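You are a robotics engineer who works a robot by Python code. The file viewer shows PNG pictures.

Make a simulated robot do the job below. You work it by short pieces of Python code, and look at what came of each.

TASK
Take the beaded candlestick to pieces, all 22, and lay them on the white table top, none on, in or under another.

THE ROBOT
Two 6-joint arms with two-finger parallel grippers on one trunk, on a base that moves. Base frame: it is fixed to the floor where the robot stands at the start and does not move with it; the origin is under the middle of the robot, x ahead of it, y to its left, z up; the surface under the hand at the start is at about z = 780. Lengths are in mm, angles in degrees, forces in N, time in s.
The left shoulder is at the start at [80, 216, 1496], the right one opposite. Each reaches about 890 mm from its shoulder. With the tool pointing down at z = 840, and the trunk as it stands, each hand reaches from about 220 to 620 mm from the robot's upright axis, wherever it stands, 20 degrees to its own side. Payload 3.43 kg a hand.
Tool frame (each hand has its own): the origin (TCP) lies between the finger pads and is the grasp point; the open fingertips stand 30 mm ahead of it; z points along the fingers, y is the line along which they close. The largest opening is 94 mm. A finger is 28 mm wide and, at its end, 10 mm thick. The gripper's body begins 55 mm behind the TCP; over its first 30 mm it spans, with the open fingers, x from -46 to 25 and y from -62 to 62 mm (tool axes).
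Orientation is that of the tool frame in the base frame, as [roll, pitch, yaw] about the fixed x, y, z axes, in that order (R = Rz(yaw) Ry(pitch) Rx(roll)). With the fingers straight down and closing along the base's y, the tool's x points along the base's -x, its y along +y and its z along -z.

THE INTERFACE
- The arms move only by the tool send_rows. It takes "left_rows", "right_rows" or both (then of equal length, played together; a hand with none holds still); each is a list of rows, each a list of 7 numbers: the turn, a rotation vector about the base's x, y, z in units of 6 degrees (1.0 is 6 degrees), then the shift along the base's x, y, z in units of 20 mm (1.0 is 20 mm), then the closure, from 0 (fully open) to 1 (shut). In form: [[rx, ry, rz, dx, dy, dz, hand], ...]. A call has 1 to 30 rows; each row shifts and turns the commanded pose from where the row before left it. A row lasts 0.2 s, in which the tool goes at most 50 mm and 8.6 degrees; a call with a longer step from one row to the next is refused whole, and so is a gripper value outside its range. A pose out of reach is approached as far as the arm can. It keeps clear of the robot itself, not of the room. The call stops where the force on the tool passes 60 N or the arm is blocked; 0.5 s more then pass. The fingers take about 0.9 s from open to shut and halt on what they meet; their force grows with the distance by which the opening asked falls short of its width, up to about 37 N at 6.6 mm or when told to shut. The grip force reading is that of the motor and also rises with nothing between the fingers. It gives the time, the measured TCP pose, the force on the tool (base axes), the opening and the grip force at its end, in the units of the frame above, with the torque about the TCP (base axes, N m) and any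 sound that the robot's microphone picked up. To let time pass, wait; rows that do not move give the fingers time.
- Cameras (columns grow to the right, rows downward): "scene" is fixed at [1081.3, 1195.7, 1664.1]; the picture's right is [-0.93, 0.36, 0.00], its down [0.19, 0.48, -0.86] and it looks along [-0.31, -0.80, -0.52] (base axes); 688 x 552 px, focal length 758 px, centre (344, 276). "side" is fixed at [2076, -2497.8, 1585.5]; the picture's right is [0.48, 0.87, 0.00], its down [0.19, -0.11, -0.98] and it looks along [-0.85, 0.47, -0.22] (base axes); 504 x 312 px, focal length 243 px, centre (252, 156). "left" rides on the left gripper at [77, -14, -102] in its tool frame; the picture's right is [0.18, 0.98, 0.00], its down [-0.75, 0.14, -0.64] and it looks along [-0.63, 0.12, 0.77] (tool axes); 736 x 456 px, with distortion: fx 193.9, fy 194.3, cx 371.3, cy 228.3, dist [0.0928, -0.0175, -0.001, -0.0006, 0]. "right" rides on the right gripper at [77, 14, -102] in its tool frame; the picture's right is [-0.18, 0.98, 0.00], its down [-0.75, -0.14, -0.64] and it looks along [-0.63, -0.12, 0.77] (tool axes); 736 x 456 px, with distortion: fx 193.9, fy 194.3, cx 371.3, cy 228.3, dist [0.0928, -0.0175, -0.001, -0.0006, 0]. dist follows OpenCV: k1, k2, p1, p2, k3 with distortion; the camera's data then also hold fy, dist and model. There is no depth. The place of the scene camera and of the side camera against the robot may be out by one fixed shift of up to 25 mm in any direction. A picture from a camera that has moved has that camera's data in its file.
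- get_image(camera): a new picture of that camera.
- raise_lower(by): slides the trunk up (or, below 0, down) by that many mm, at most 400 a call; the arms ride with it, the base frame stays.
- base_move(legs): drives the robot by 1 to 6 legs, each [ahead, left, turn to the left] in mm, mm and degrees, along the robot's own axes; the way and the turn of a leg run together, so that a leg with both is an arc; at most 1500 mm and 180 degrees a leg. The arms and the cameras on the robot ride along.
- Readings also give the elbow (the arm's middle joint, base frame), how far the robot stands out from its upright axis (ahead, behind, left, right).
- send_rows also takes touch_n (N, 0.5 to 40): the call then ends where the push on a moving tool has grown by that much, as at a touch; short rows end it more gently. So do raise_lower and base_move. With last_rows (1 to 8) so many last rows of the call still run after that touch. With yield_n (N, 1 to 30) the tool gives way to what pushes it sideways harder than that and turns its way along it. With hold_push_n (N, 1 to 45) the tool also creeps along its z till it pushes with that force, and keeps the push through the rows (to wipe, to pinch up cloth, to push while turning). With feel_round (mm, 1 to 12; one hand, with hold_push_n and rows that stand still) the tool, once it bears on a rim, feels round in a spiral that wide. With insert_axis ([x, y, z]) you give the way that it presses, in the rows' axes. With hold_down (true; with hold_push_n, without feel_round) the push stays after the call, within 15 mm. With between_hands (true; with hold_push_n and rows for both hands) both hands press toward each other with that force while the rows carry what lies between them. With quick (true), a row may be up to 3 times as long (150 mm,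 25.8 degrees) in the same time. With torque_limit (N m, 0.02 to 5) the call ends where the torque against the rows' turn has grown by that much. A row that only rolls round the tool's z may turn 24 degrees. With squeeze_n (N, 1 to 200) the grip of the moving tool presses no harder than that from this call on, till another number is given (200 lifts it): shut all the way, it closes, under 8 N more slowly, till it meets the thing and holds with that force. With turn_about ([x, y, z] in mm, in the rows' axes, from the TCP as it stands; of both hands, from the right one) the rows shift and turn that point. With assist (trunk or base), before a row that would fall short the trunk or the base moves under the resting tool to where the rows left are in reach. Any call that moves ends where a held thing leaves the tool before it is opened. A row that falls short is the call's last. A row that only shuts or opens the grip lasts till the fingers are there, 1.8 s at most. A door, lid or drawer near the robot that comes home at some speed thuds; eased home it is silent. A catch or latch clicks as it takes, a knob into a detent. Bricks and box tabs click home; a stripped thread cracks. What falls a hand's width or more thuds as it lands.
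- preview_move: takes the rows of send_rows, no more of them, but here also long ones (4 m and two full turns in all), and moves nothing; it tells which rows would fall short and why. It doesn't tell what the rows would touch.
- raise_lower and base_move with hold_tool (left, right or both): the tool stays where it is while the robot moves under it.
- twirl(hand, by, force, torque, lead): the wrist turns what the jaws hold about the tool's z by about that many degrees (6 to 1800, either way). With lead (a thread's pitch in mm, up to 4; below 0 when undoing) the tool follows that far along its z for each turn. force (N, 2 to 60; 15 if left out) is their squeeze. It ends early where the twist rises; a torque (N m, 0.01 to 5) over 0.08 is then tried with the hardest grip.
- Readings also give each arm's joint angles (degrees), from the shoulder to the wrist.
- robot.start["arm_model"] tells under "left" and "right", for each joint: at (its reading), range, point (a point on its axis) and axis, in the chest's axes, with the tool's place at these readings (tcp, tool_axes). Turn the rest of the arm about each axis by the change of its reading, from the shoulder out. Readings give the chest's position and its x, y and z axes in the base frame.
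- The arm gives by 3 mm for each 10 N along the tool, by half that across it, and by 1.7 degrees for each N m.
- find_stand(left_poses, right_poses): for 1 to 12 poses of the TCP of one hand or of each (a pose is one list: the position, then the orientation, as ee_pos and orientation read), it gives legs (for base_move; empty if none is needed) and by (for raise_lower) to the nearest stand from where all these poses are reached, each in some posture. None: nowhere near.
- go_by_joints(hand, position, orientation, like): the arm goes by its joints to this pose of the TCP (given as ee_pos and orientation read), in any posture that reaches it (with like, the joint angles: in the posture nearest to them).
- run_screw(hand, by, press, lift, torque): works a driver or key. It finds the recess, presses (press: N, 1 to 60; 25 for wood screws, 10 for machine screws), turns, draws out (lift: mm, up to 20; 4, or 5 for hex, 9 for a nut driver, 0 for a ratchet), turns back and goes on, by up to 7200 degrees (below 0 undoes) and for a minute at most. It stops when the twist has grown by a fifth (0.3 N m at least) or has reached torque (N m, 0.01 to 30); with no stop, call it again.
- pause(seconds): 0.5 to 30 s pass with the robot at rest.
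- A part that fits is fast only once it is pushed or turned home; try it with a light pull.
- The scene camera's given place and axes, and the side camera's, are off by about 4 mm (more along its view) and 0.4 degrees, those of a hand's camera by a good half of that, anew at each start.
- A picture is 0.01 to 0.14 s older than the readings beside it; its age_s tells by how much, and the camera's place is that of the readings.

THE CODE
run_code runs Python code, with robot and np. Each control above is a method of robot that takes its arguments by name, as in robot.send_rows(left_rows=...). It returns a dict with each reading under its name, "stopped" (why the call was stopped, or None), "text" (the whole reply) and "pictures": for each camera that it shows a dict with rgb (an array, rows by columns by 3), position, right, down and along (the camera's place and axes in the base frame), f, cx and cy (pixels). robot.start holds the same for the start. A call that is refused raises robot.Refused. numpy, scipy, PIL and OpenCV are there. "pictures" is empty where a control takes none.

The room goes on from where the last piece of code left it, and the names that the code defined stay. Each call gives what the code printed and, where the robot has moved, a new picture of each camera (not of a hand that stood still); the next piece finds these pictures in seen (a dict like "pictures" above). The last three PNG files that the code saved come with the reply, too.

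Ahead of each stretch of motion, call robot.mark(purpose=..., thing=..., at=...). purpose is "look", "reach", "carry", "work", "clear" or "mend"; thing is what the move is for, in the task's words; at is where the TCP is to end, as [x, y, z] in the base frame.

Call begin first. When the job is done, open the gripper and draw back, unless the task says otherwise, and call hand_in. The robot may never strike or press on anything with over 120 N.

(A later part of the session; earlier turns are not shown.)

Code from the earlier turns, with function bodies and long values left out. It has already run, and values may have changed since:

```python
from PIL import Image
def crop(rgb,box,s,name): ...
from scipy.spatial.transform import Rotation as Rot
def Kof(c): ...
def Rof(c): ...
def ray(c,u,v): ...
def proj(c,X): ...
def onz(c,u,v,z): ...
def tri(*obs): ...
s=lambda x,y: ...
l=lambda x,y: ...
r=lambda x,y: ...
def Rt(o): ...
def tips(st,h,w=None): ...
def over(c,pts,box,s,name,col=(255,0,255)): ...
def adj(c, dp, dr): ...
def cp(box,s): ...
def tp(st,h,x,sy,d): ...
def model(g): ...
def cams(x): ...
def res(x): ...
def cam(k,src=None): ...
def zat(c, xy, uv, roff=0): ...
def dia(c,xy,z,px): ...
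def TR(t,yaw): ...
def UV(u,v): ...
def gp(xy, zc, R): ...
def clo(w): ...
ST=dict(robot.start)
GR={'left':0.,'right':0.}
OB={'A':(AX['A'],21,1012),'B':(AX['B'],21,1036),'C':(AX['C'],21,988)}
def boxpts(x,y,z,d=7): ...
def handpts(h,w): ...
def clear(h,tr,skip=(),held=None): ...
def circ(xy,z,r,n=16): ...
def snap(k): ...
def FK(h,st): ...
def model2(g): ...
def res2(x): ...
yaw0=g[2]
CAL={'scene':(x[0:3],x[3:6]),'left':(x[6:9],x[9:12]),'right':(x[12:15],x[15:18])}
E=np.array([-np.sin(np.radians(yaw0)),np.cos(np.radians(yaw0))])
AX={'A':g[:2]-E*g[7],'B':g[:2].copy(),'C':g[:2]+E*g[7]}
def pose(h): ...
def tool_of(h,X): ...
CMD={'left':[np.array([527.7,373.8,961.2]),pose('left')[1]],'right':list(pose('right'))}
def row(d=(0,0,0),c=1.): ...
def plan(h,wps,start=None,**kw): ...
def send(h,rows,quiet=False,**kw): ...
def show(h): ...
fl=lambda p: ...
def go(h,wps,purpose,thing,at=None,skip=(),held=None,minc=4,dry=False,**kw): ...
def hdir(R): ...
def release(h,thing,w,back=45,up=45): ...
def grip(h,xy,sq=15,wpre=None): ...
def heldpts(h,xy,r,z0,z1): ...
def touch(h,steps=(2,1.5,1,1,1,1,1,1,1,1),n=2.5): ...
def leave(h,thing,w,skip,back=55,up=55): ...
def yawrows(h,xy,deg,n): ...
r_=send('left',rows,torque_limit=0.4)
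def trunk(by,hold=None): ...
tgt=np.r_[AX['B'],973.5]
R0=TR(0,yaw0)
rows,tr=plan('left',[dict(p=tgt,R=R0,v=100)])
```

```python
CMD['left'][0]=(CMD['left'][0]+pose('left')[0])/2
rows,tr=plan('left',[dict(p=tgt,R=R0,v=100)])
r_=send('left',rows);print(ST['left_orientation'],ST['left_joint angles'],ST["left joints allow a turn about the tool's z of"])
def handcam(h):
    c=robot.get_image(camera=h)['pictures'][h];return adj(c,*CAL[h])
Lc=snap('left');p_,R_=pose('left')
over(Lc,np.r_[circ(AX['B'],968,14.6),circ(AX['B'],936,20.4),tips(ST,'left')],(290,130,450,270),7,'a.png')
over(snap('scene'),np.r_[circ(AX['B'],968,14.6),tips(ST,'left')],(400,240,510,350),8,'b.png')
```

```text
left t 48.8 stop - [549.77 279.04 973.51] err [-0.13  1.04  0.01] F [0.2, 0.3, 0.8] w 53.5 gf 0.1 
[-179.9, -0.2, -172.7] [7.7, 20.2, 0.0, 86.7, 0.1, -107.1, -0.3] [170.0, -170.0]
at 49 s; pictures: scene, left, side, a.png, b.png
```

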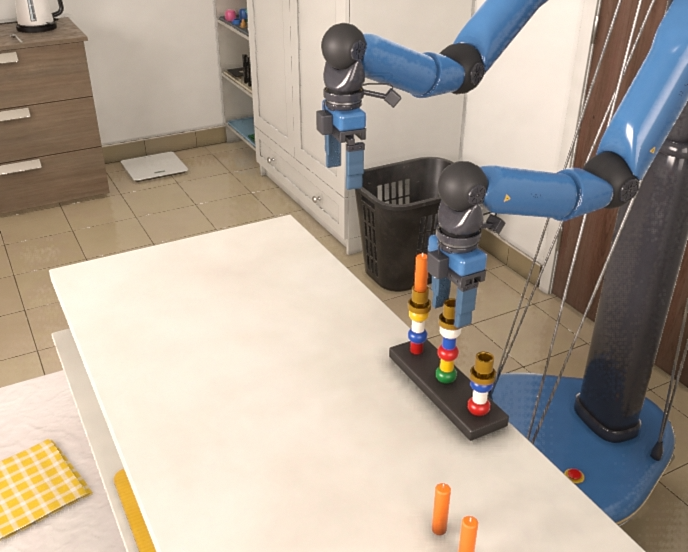

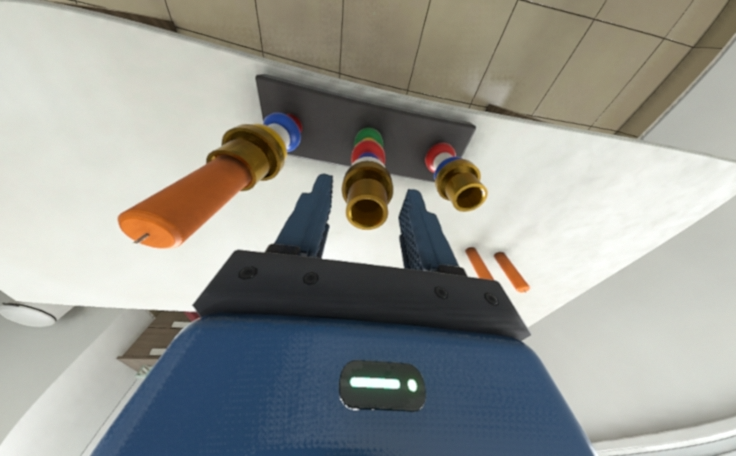

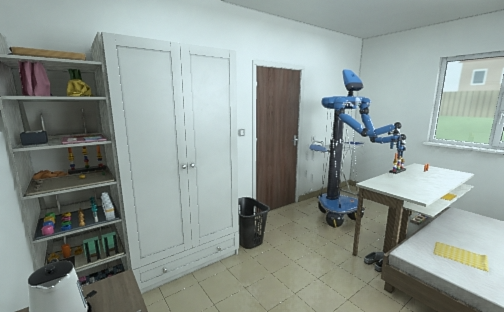

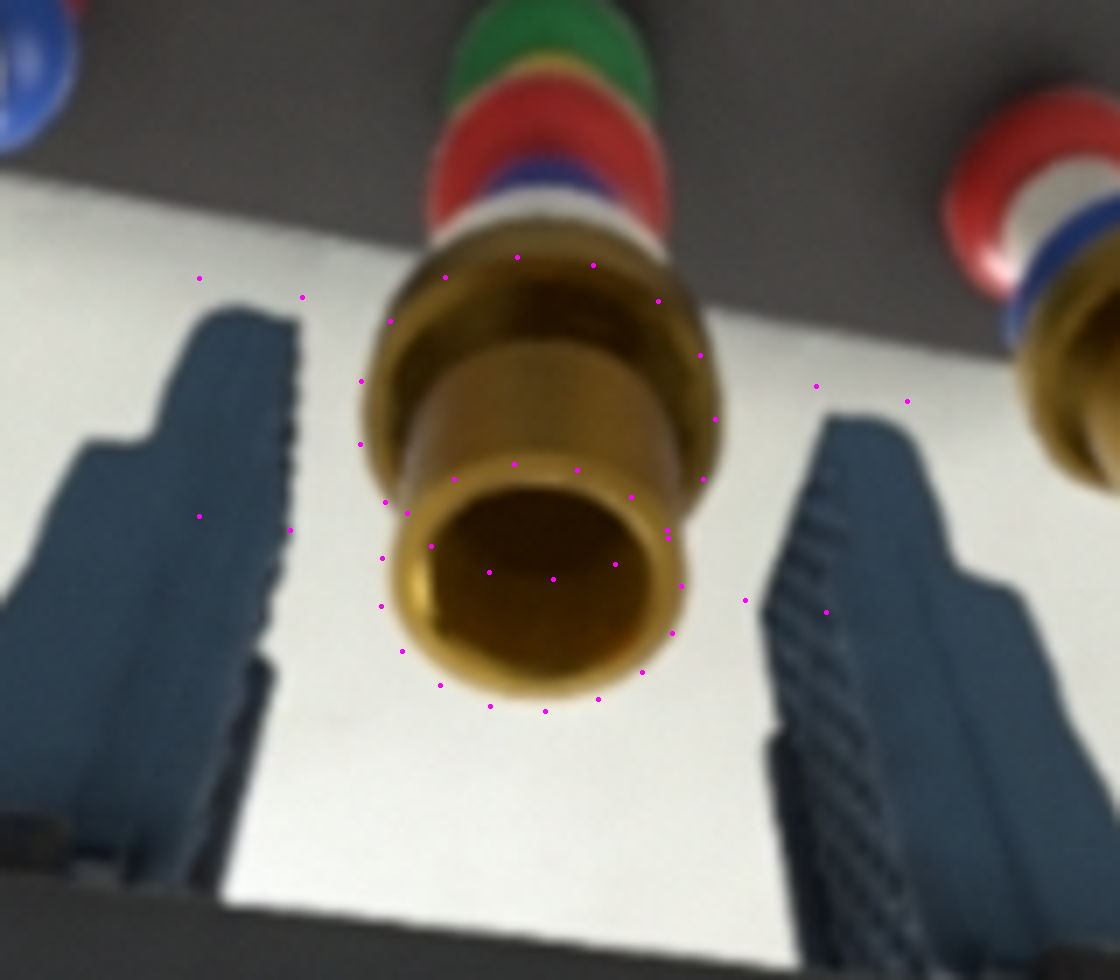

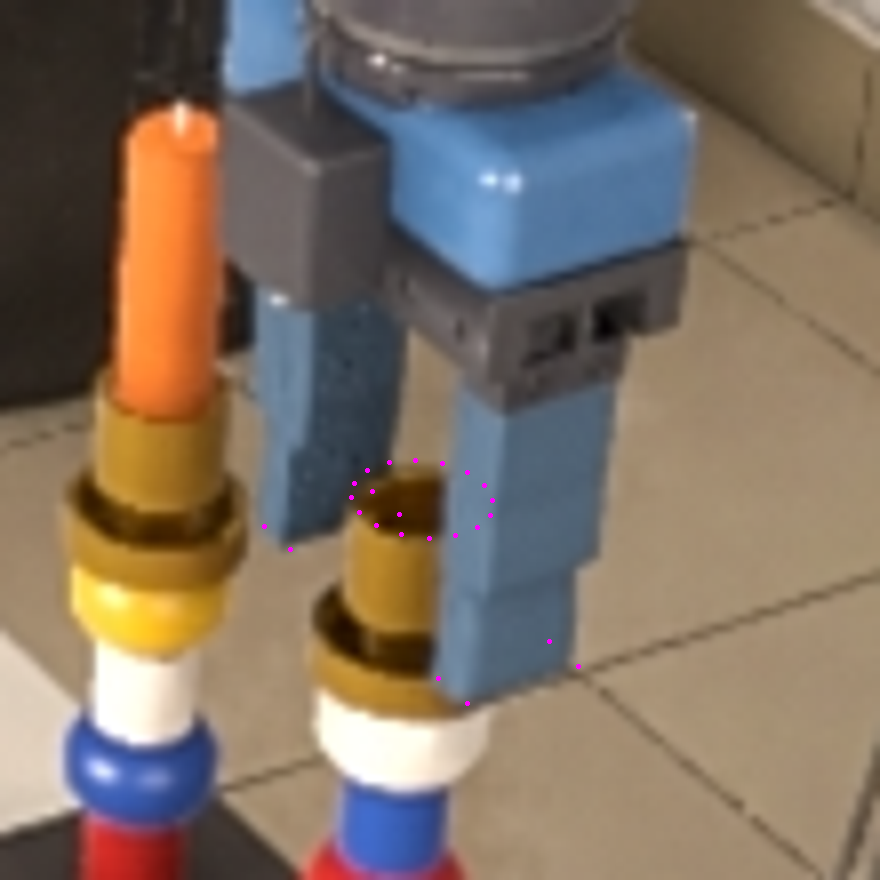

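```python
robot.mark(purpose='work',thing='middle cup, unscrew it',at=fl(tgt+[0,0,4]))
send('left',[row((0,-.7,0),clo(38))])
r_=robot.twirl(hand='left',by=-1080,force=18,lead=-1.5);ST.clear();ST.update(r_);print(r_['text'])
over(snap('scene'),[],(400,240,510,400),6,'b.png')
```

```text
left t 49.5 stop - [549.87 277.56 973.78] err [-0.03  0.26  0.28] F [0.6, 0.1, -0.2] w 39.7 gf 0.1 
time_s: 112.9
left_ee_pos: [548.7, 278.2, 977.3]
left_orientation: [179.7, 0.5, -22.5]
left_wrist_force: [-0.6, 0.3, -0.4]
left_mean force: [-0.23, -0.09, 0.43]
left_ft_torque: [0.01, 0.0, 0.01]
left_gripper_width: 44.9
left_gripper_force: 0.0
left_joint angles: [7.6, 20.5, 0.0, 87.0, 0.1, -108.1, 149.9]
left_elbow: [242.1, 240.0, 1124.5]
right_ee_pos: [639.3, 2.1, 1124.6]
right_orientation: [179.9, -0.1, -180.0]
right_wrist_force: [-0.3, 0.9, 0.1]
right_mean force: [0.15, 0.03, 0.12]
right_ft_torque: [0.01, 0.02, 0.02]
right_gripper_width: 94.0
right_gripper_force: 0.0
right_joint angles: [-21.3, 47.9, 0.0, 66.0, 0.0, -113.9, 21.3]
right_elbow: [354.8, -109.1, 1235.4]
trunk travel left (down, up): [-781.0, 59.0]
robot x, y, heading: [5.7, 0.9, -0.2]
stands out: [689.0, 332.0, 332.0, 306.0]
chest position: [0.8, 0.4, 1449.2]
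chest axes: [[1.0, 0.0, -0.0003], [0.0, 1.0, -0.0001], [0.0003, 0.0001, 1.0]]
fingers rolled: -870.0
strokes: 6
at 113 s; pictures: scene, left, side, b.png
```

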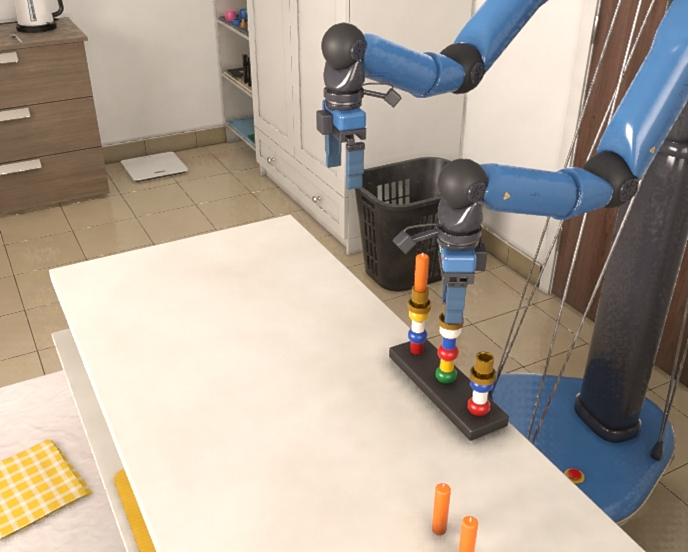

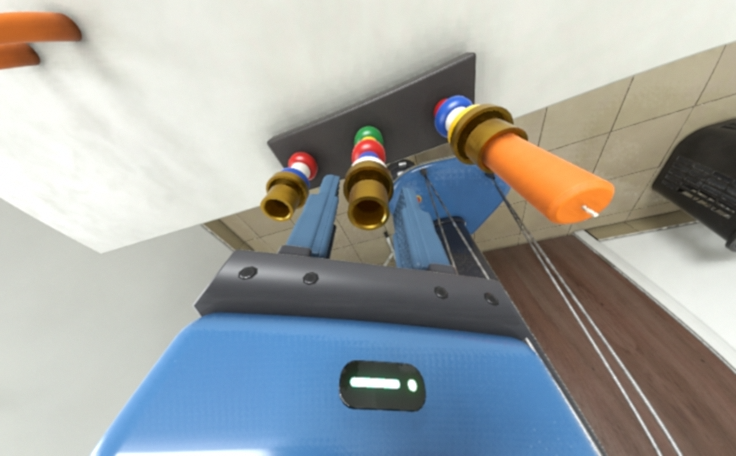

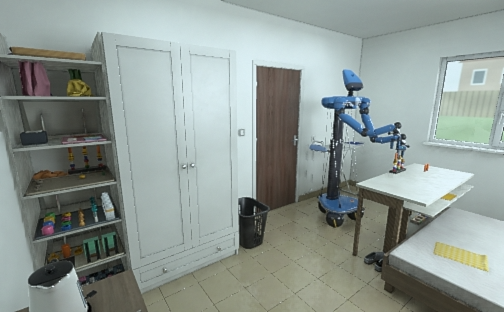

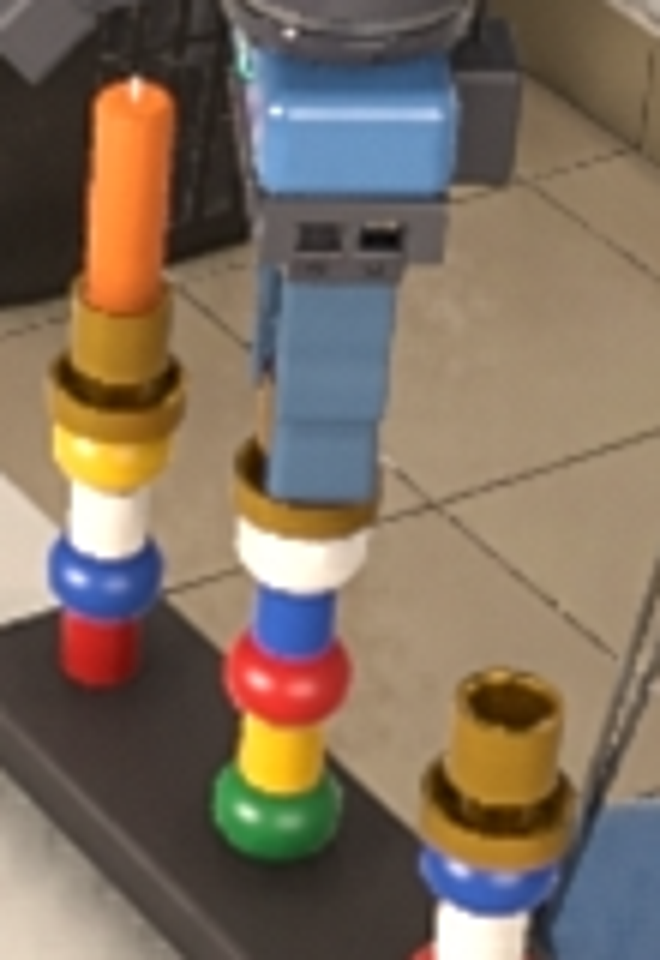

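```python
print(r_['stopped'])
Lc2=snap('left');L_before=Lc
over(Lc2,np.r_[circ(AX['B'],968+3.6,14.6),circ(AX['B'],936,20.4)],(290,130,450,270),7,'a.png')
A_=Image.fromarray(L_before['rgb']).crop((330,140,410,240)).resize((640,800),Image.BICUBIC);B_=Image.fromarray(Lc2['rgb']).crop((330,140,410,240)).resize((640,800),Image.BICUBIC)
im=Image.new('RGB',(1280,800));im.paste(A_,(0,0));im.paste(B_,(640,0));im.save('b.png')
```

```text
None
at 113 s; pictures: a.png, b.png
```

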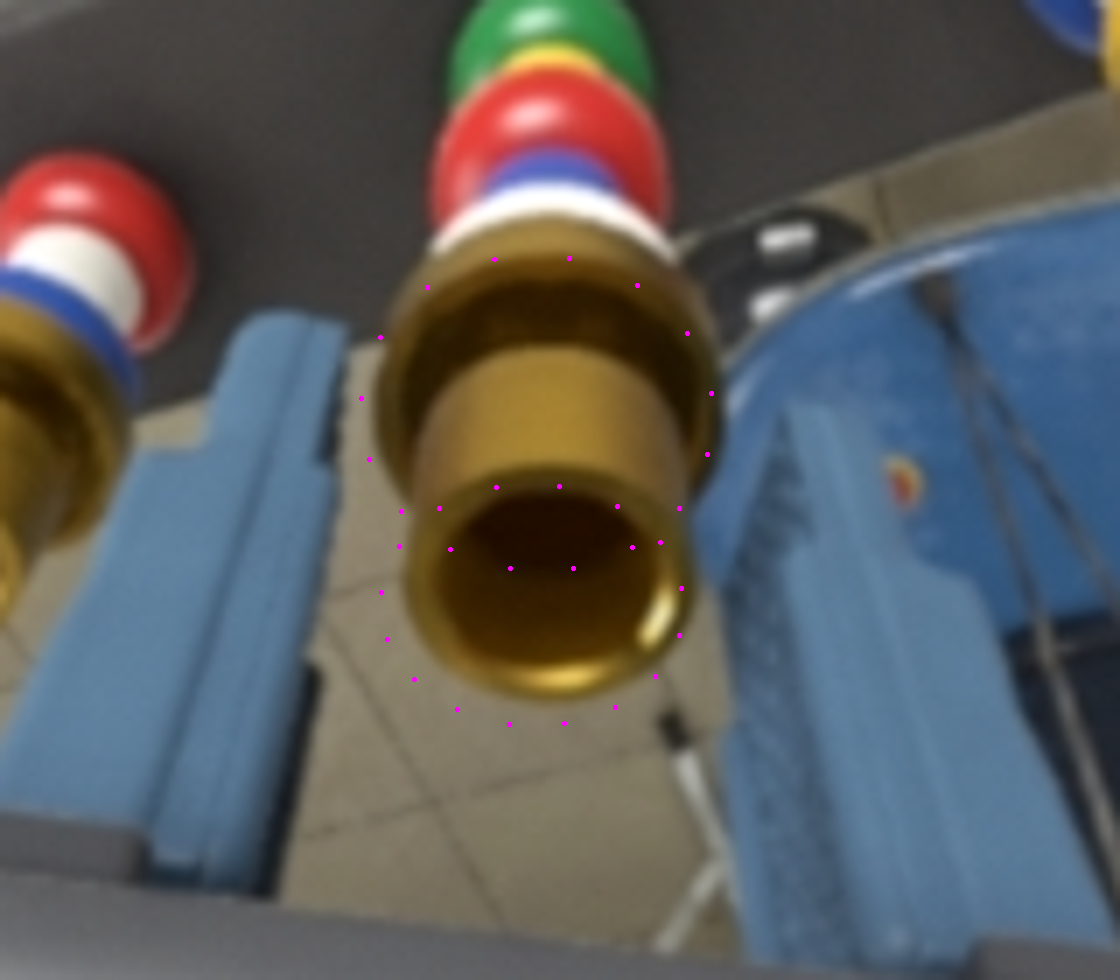

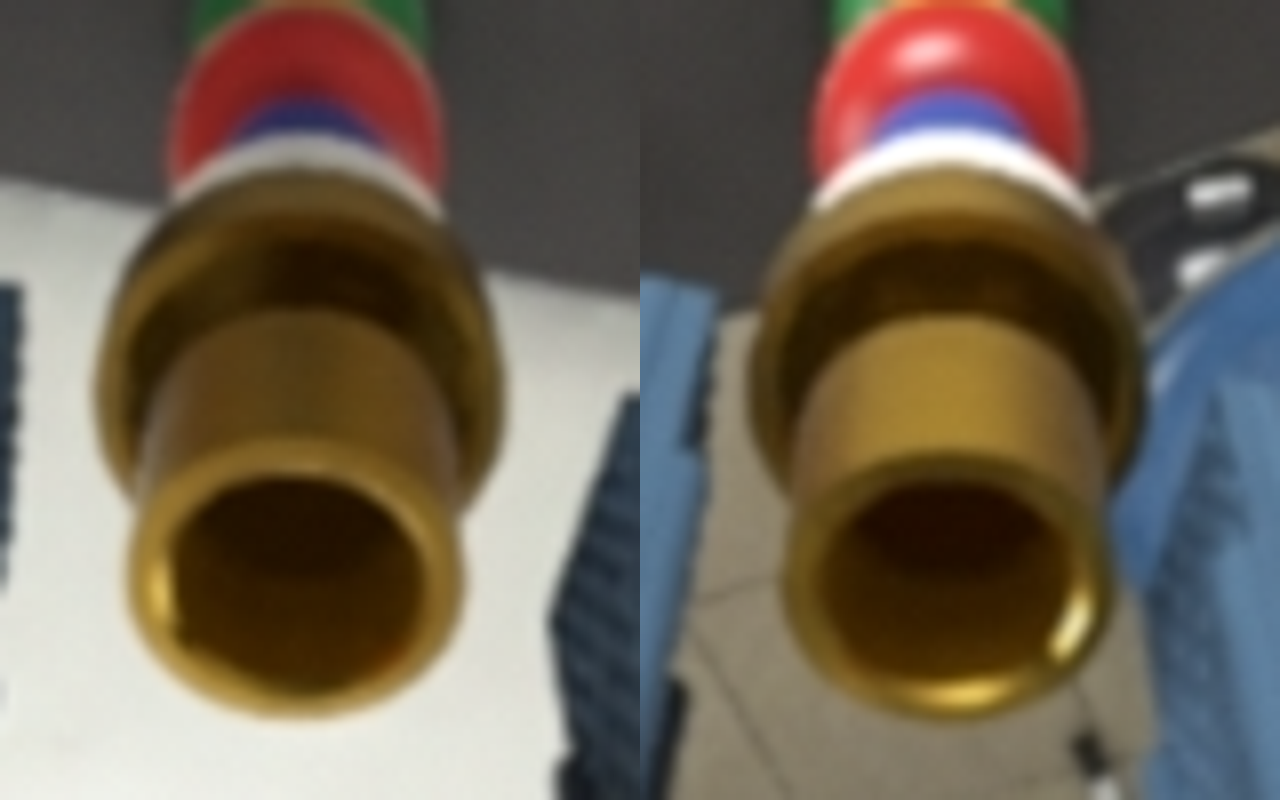

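```python
def tw(h,by=-1800,lead=-1.0,force=18):
    r_=robot.twirl(hand=h,by=by,force=force,lead=lead);ST.clear();ST.update(r_);CMD[h]=list(pose(h))
    GR[h]=1. if ST[h+'_gripper_force']>3 else clo(ST[h+'_gripper_width'])
    show(h);print(r_['stopped'],ST[h+'_orientation'],ST[h+'_joint angles'],r_['text'][r_['text'].find('fingers rolled'):]);return r_
r_=tw('left')
over(snap('scene'),[],(400,240,510,400),6,'b.png')
```

```text
left t 181.7 stop it has come off its thread and is still held [549.55 278.98 983.71] err [0. 0. 0.] F [1.0, -0.8, -0.8] w 28.9 gf 15.4 
it has come off its thread and is still held [179.7, -0.6, -22.2] [7.9, 20.0, 0.0, 88.8, 0.6, -108.5, 150.1] fingers rolled: -900.0
strokes: 6
stopped: it has come off its thread and is still held
at 182 s; pictures: scene, left, side, b.png
```

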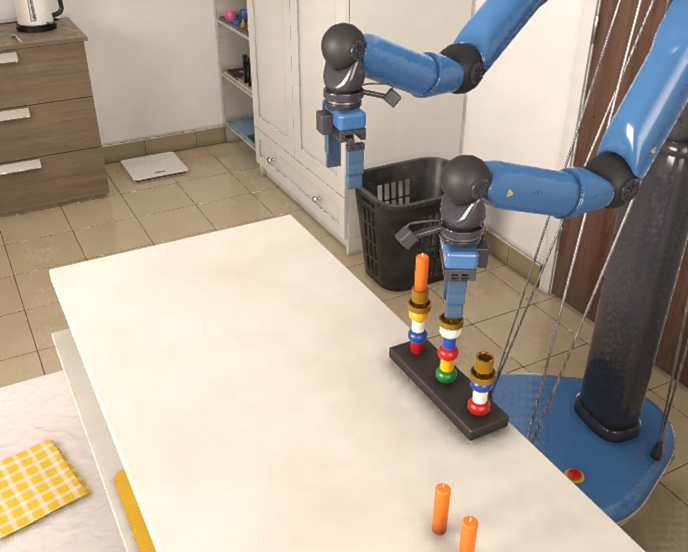

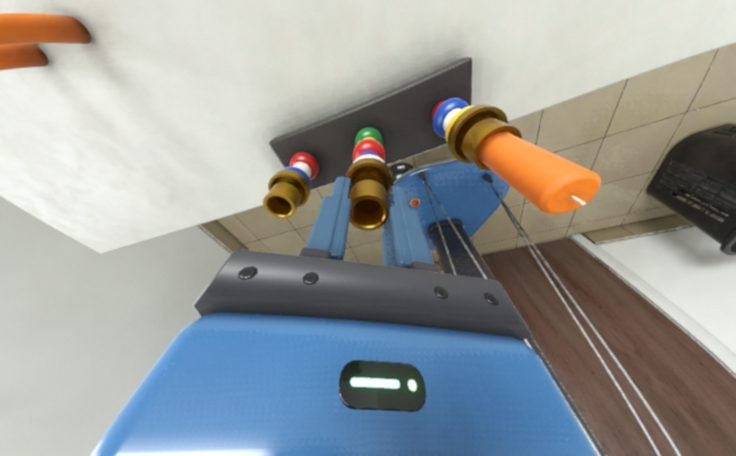

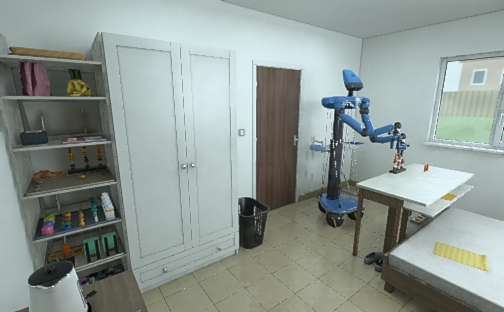

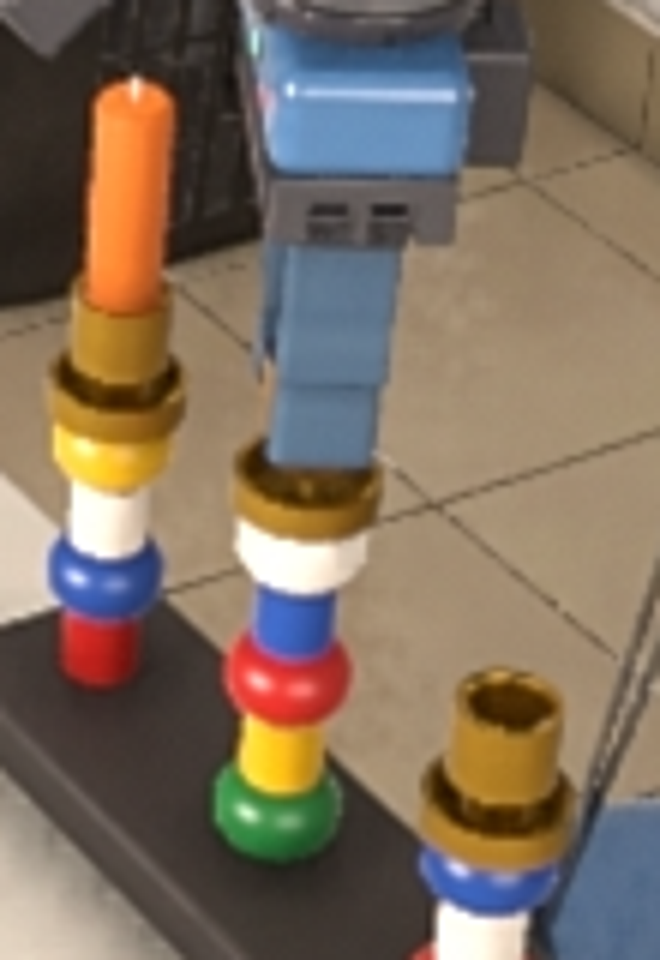

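```python
p0=CMD['left'][0].copy();yw=Rot.from_matrix(CMD['left'][1]).as_euler('xyz',degrees=True)[2]+180
OB['B']=(AX['B'],21,940)
spotB=UV(20,92)
Rv=TR(0,yw)
go('left',[dict(p=p0+[0,0,26],R=Rv,v=60,b=12),dict(p=np.r_[UV(15,70),p0[2]+20],b=20),dict(p=np.r_[spotB,p0[2]-25])],'carry','middle cup',at=np.r_[spotB,830],skip=['B'])
over(snap('scene'),[],(350,240,500,420),6,'b.png');over(snap('left'),[],(290,110,450,270),6,'a.png')
```

```text
carry 7 rows [((29.2, 0.0), ('body', 'A')), ((39.9, 1.0), ('finger', 'A')), ((55.7, 0.0), ('finger', 'C'))]
left t 183.7 stop - [638.73 311.92 959.62] err [-0.2   2.43  0.91] F [-0.6, -0.6, -0.9] w 28.8 gf 28.7
at 184 s; pictures: scene, left, side, b.png, a.png
```

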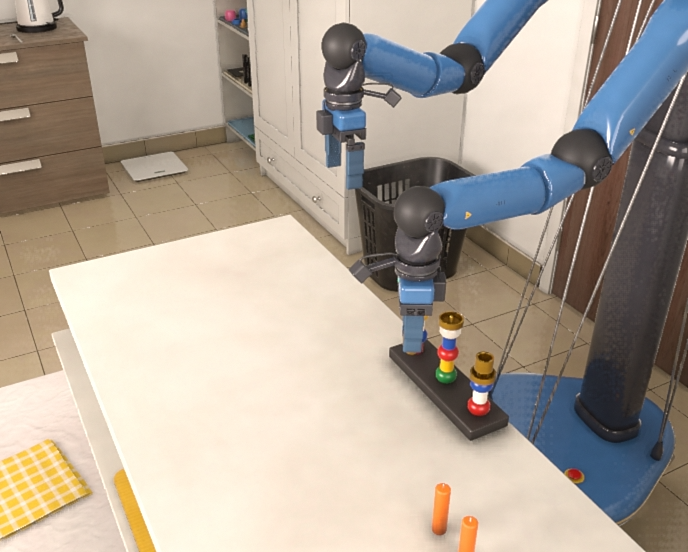

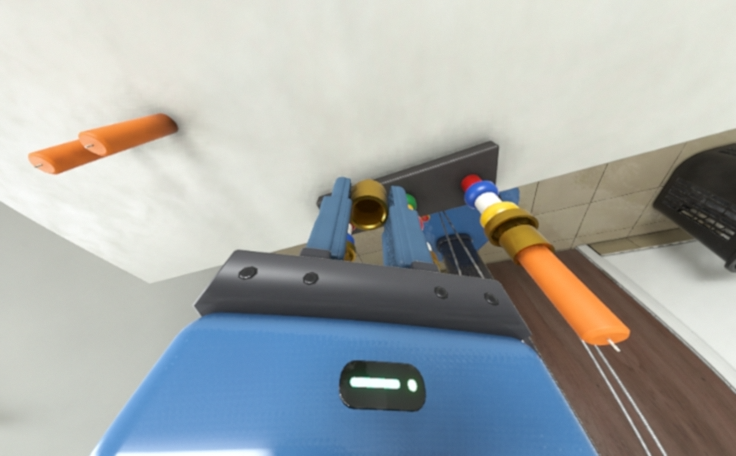

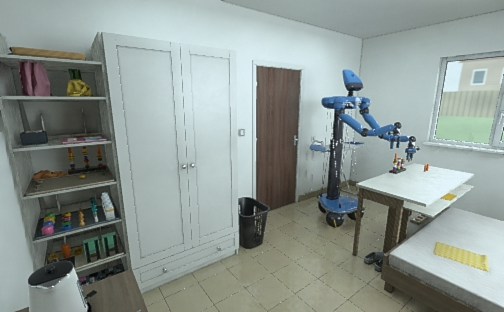

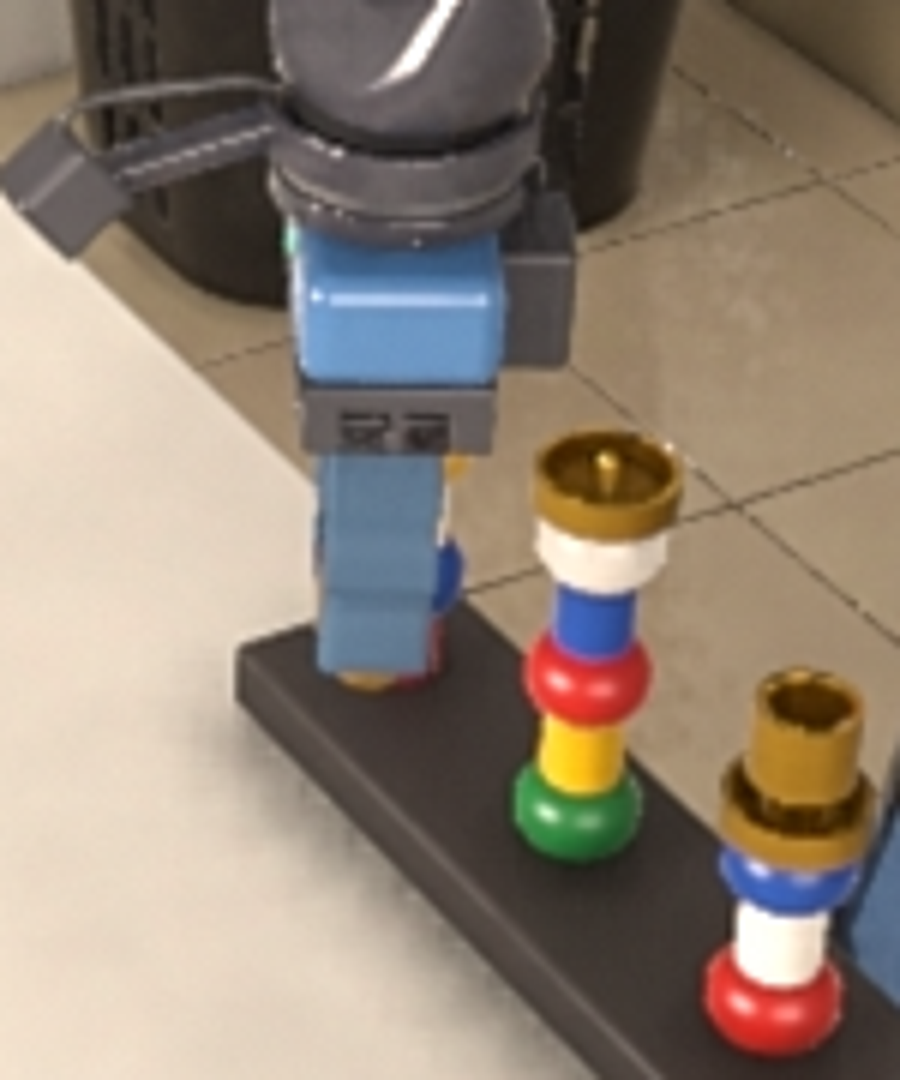

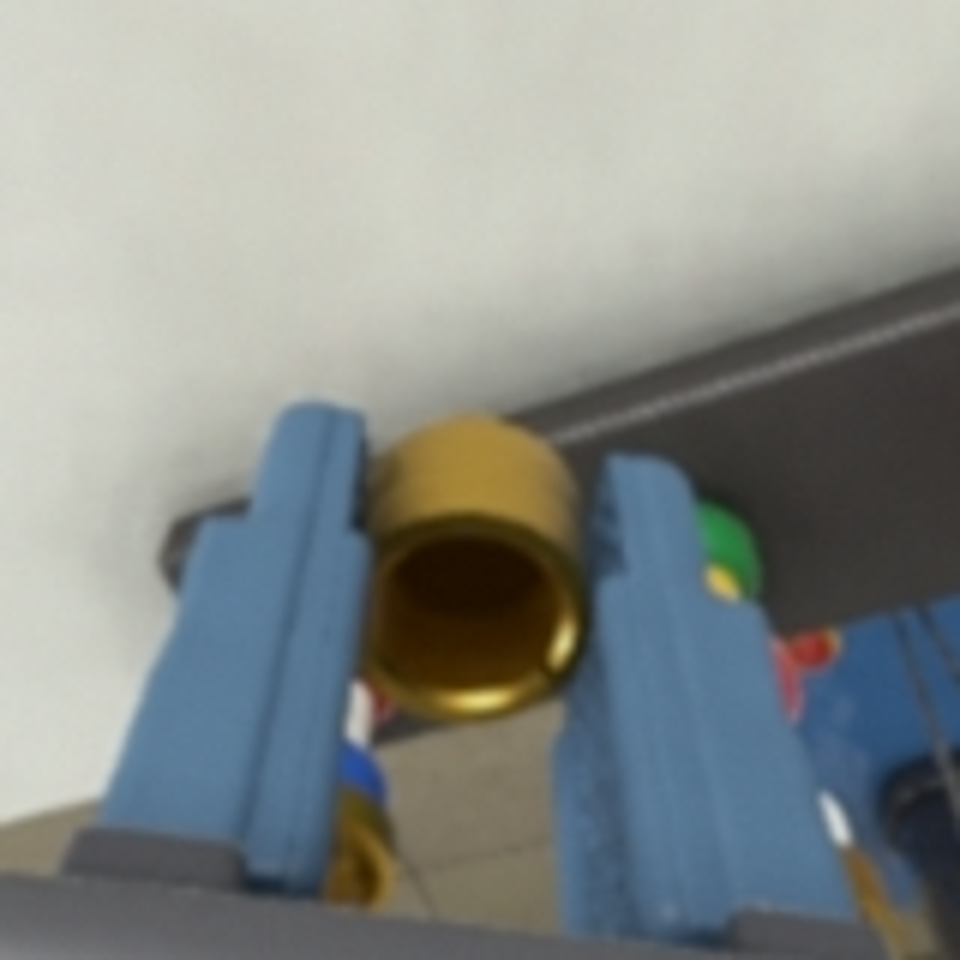

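```python
trunk(-65)
held=heldpts('left',pose('left')[0][:2],14.6,pose('left')[0][2]-48,pose('left')[0][2]-5)
go('left',[dict(p=np.r_[CMD['left'][0][:2],838],v=110)],None,None,held=held)
print(touch('left',(2,1.5)+(1,)*10),pose('left')[0],ST['left_orientation'])
over(snap('scene'),[],(350,300,500,450),6,'b.png')
```

```text
left t 185.0 stop - [637.71 311.02 894.78] err [-1.23  1.53  1.07] F [0.4, -0.8, -1.1] w 28.8 gf 28.6 
right t 185.0 stop - [ 638.42    2.03 1059.75] err [ 0.47 -0.23  1.61] F [-0.2, 0.1, 0.7] w 94.0 gf 0.1 
chest [-0.6, -0.2, 1385.7]
None 4 rows [((2.8, 2.75), ('body', 'B')), ((25.0, 4.0), ('finger', 'table')), ((29.7, 4.0), ('finger', 'base'))]
Traceback (most recent call last):
  File "code29", line 4, in <module>
    go('left',[dict(p=np.r_[CMD['left'][0][:2],838],v=110)],None,None,held=held)
    ~~^^^^^^^^^^^^^^^^^^^^^^^^^^^^^^^^^^^^^^^^^^^^^^^^^^^^^^^^^^^^^^^^^^^^^^^^^^
  File "code16", line 25, in go
    assert not bad,bad
           ^^^^^^^
AssertionError: [((2.8, 2.75), ('body', 'B'))]
at 185 s; pictures: scene, right, left, side
```

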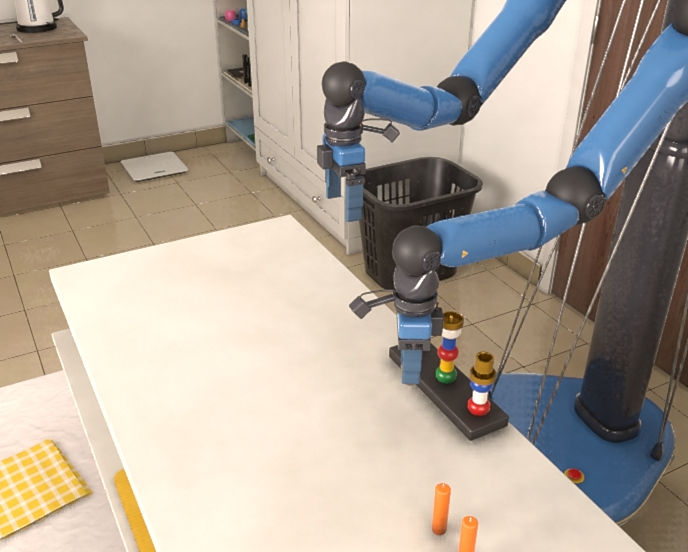

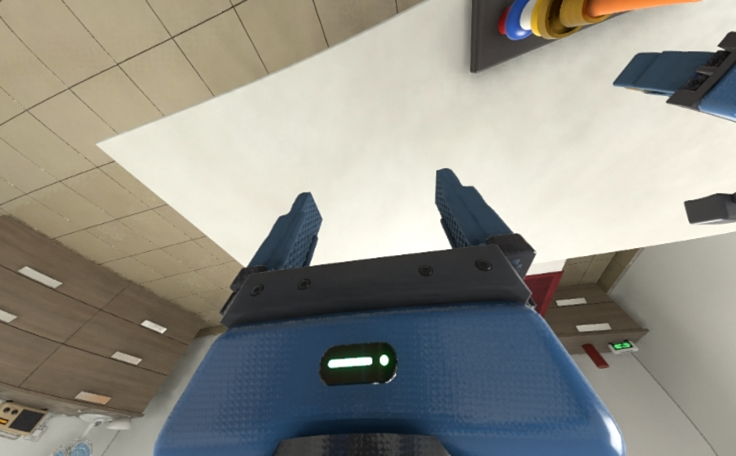

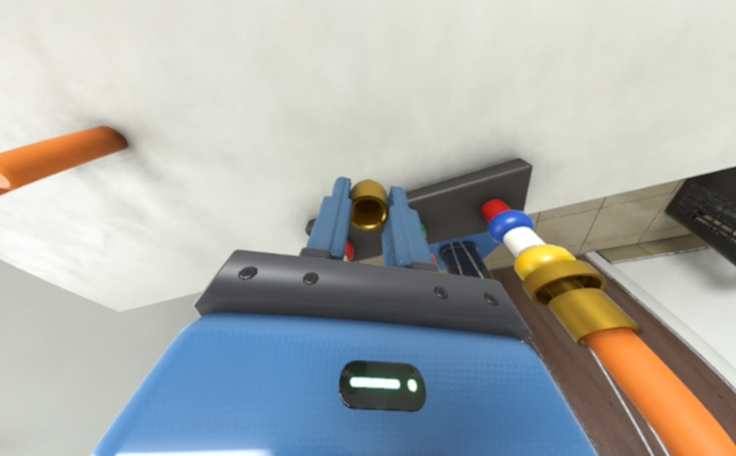

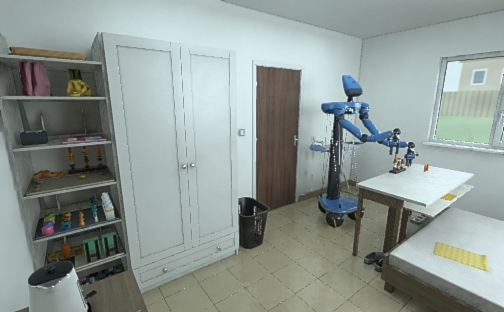

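```python
spotB=UV(20,100)
go('left',[dict(p=np.r_[spotB,875],v=110,b=10),dict(p=np.r_[spotB,838],v=110)],None,None,held=held)
print(touch('left',(2,1.5)+(1,)*10),pose('left')[0],ST['left_orientation'],ST['left_joint angles'])
over(snap('scene'),[],(350,300,500,450),6,'b.png')
```

```text
None 4 rows [((6.5, 0.75), ('body', 'B')), ((25.0, 4.0), ('finger', 'table')), ((33.5, 3.75), ('finger', 'base'))]
left t 186.2 stop - [644.56 311.31 840.31] err [-2.31  0.82  2.31] F [1.0, -0.1, -0.8] w 28.8 gf 28.7 
left t 189.0 stop - [645.77 311.53 826.16] err [-1.11  1.04  1.66] F [-0.6, 0.4, -1.6] w 28.8 gf 28.3 
None [645.77 311.53 826.16] [-179.8, -0.1, -22.1] [9.6, 43.2, 0.0, 32.3, -0.1, -75.3, 148.2]
at 189 s; pictures: scene, left, side, b.png
```

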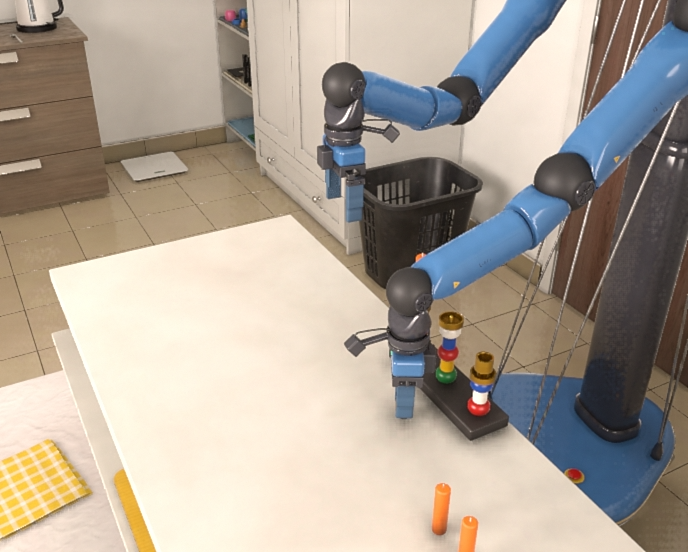

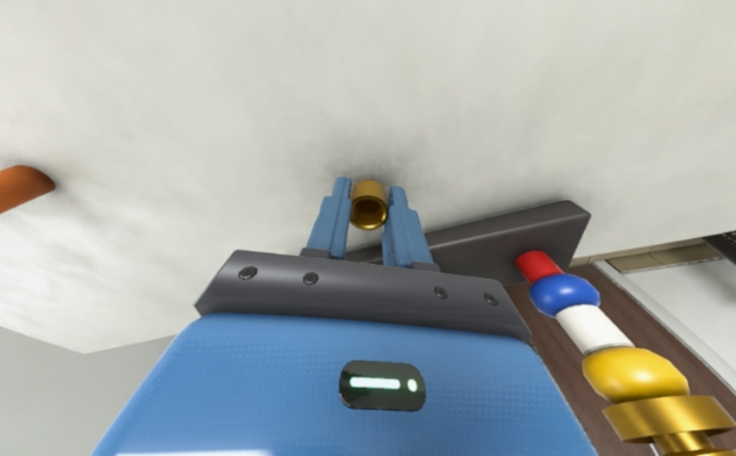

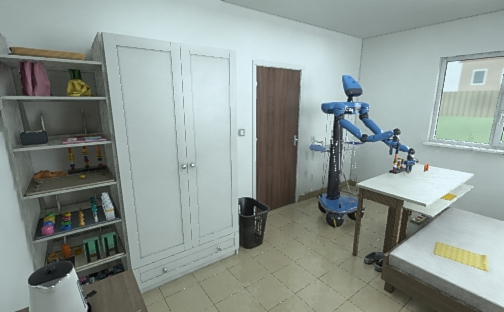

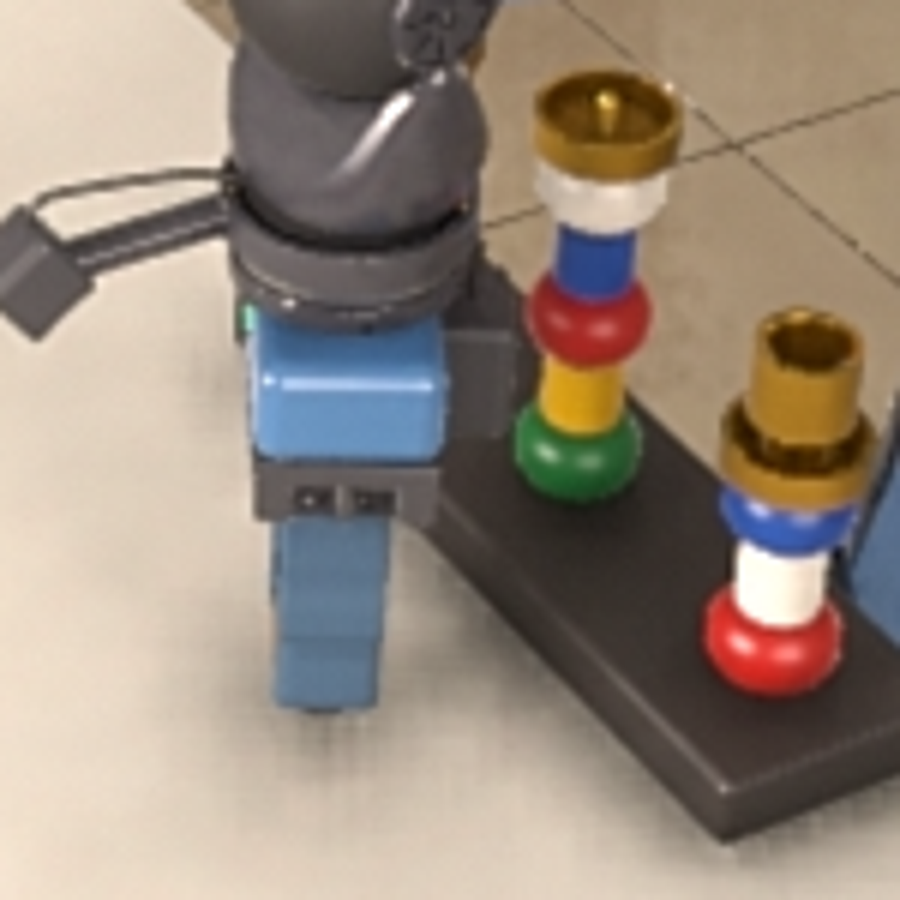

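```python
print(touch('left',(1,)*8),pose('left')[0],ST['left_orientation'])
over(snap('scene'),[],(370,370,450,440),10,'b.png')
```

```text
left t 190.3 stop stopped in row 4 (left hand): the force on the tool changed by as much as was asked; the commanded pose now li [644.88 312.28 826.17] err [-1.99  1.79  0.  ] F [0.6, -0.1, 0.0] w 28.8 gf 28.6 
stopped in row 4 (left hand): the force on the tool changed by as much as was asked; the commanded pose now lies on the row's line, as far along as the tool got [644.88 312.28 826.17] [-179.9, -0.1, -22.1]
at 190 s; pictures: scene, side, b.png
```

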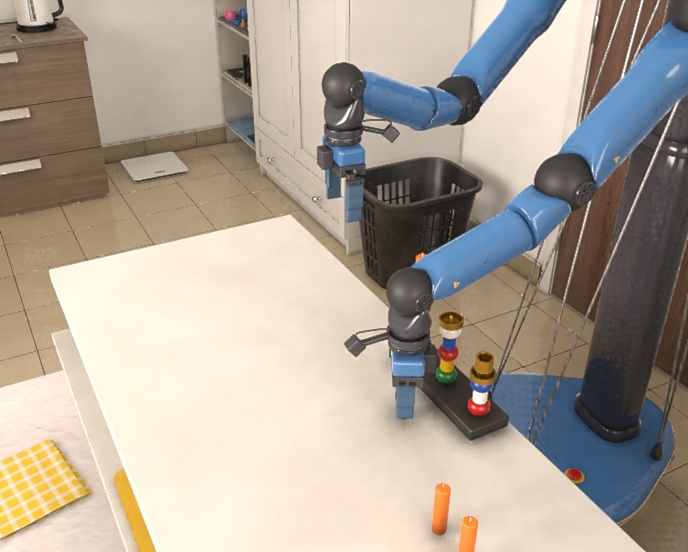

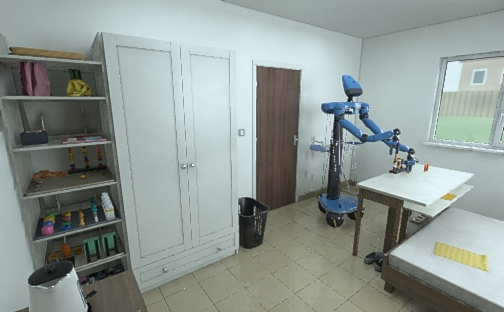

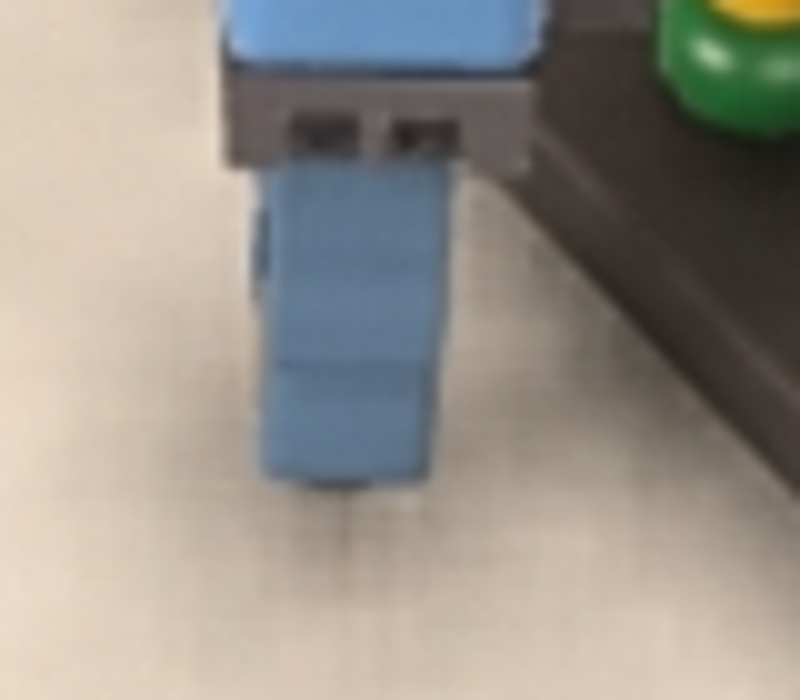

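```python
pcB=pose('left')[0][:2].copy();OB['cupB']=(pcB,15,823)
p0=CMD['left'][0].copy()
robot.mark(purpose='clear',thing='middle cup',at=fl(p0+[0,0,60]))
send('left',[row(c=clo(50))])
go('left',[dict(p=p0+[0,0,62],v=140)],'clear','middle cup',skip=['cupB'])
AX['C']=AX['B']+E*95.0
tgt=np.r_[AX['C'],925.5];Rc=TR(0,19)
go('left',[dict(p=np.r_[UV(60,95),945],R=TR(0,90),b=40),dict(p=np.r_[UV(100,45),948],R=Rc,b=25),dict(p=np.r_[AX['C'],942],b=12,v=100),dict(p=tgt,v=60,c=clo(44))],'reach','left cup',skip=['C'])
Lc=snap('left');print(ST['left_joint angles'])
over(Lc,np.r_[circ(AX['C'],920,14.6),circ(AX['C'],888,20.4),tips(ST,'left')],(290,130,450,270),7,'a.png')
```

```text
left t 191.2 stop - [645.11 312.35 825.73] err [-1.76  1.85 -0.44] F [-0.4, -0.5, 0.0] w 49.5 gf 0.1 
clear 4 rows [((10.7, 0.0), ('body', 'B')), ((13.2, 0.0), ('finger', 'table')), ((28.3, 0.0), ('finger', 'base'))]
left t 192.2 stop - [645.76 311.68 886.11] err [-1.11  1.19 -2.05] F [1.6, 0.4, 0.9] w 49.5 gf 0.1 
reach 23 rows [((9.4, 0.75), ('body', 'B')), ((30.7, 21.0), ('finger', 'B')), ((36.4, 0.0), ('finger', 'cupB'))]
left t 197.2 stop - [535.97 373.69 923.74] err [-2.05  1.43 -1.76] F [0.2, 0.3, -0.3] w 43.6 gf 0.0 
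[19.1, 21.9, 0.0, 86.7, 0.0, -108.5, 0.0]
at 197 s; pictures: scene, left, side, a.png
```

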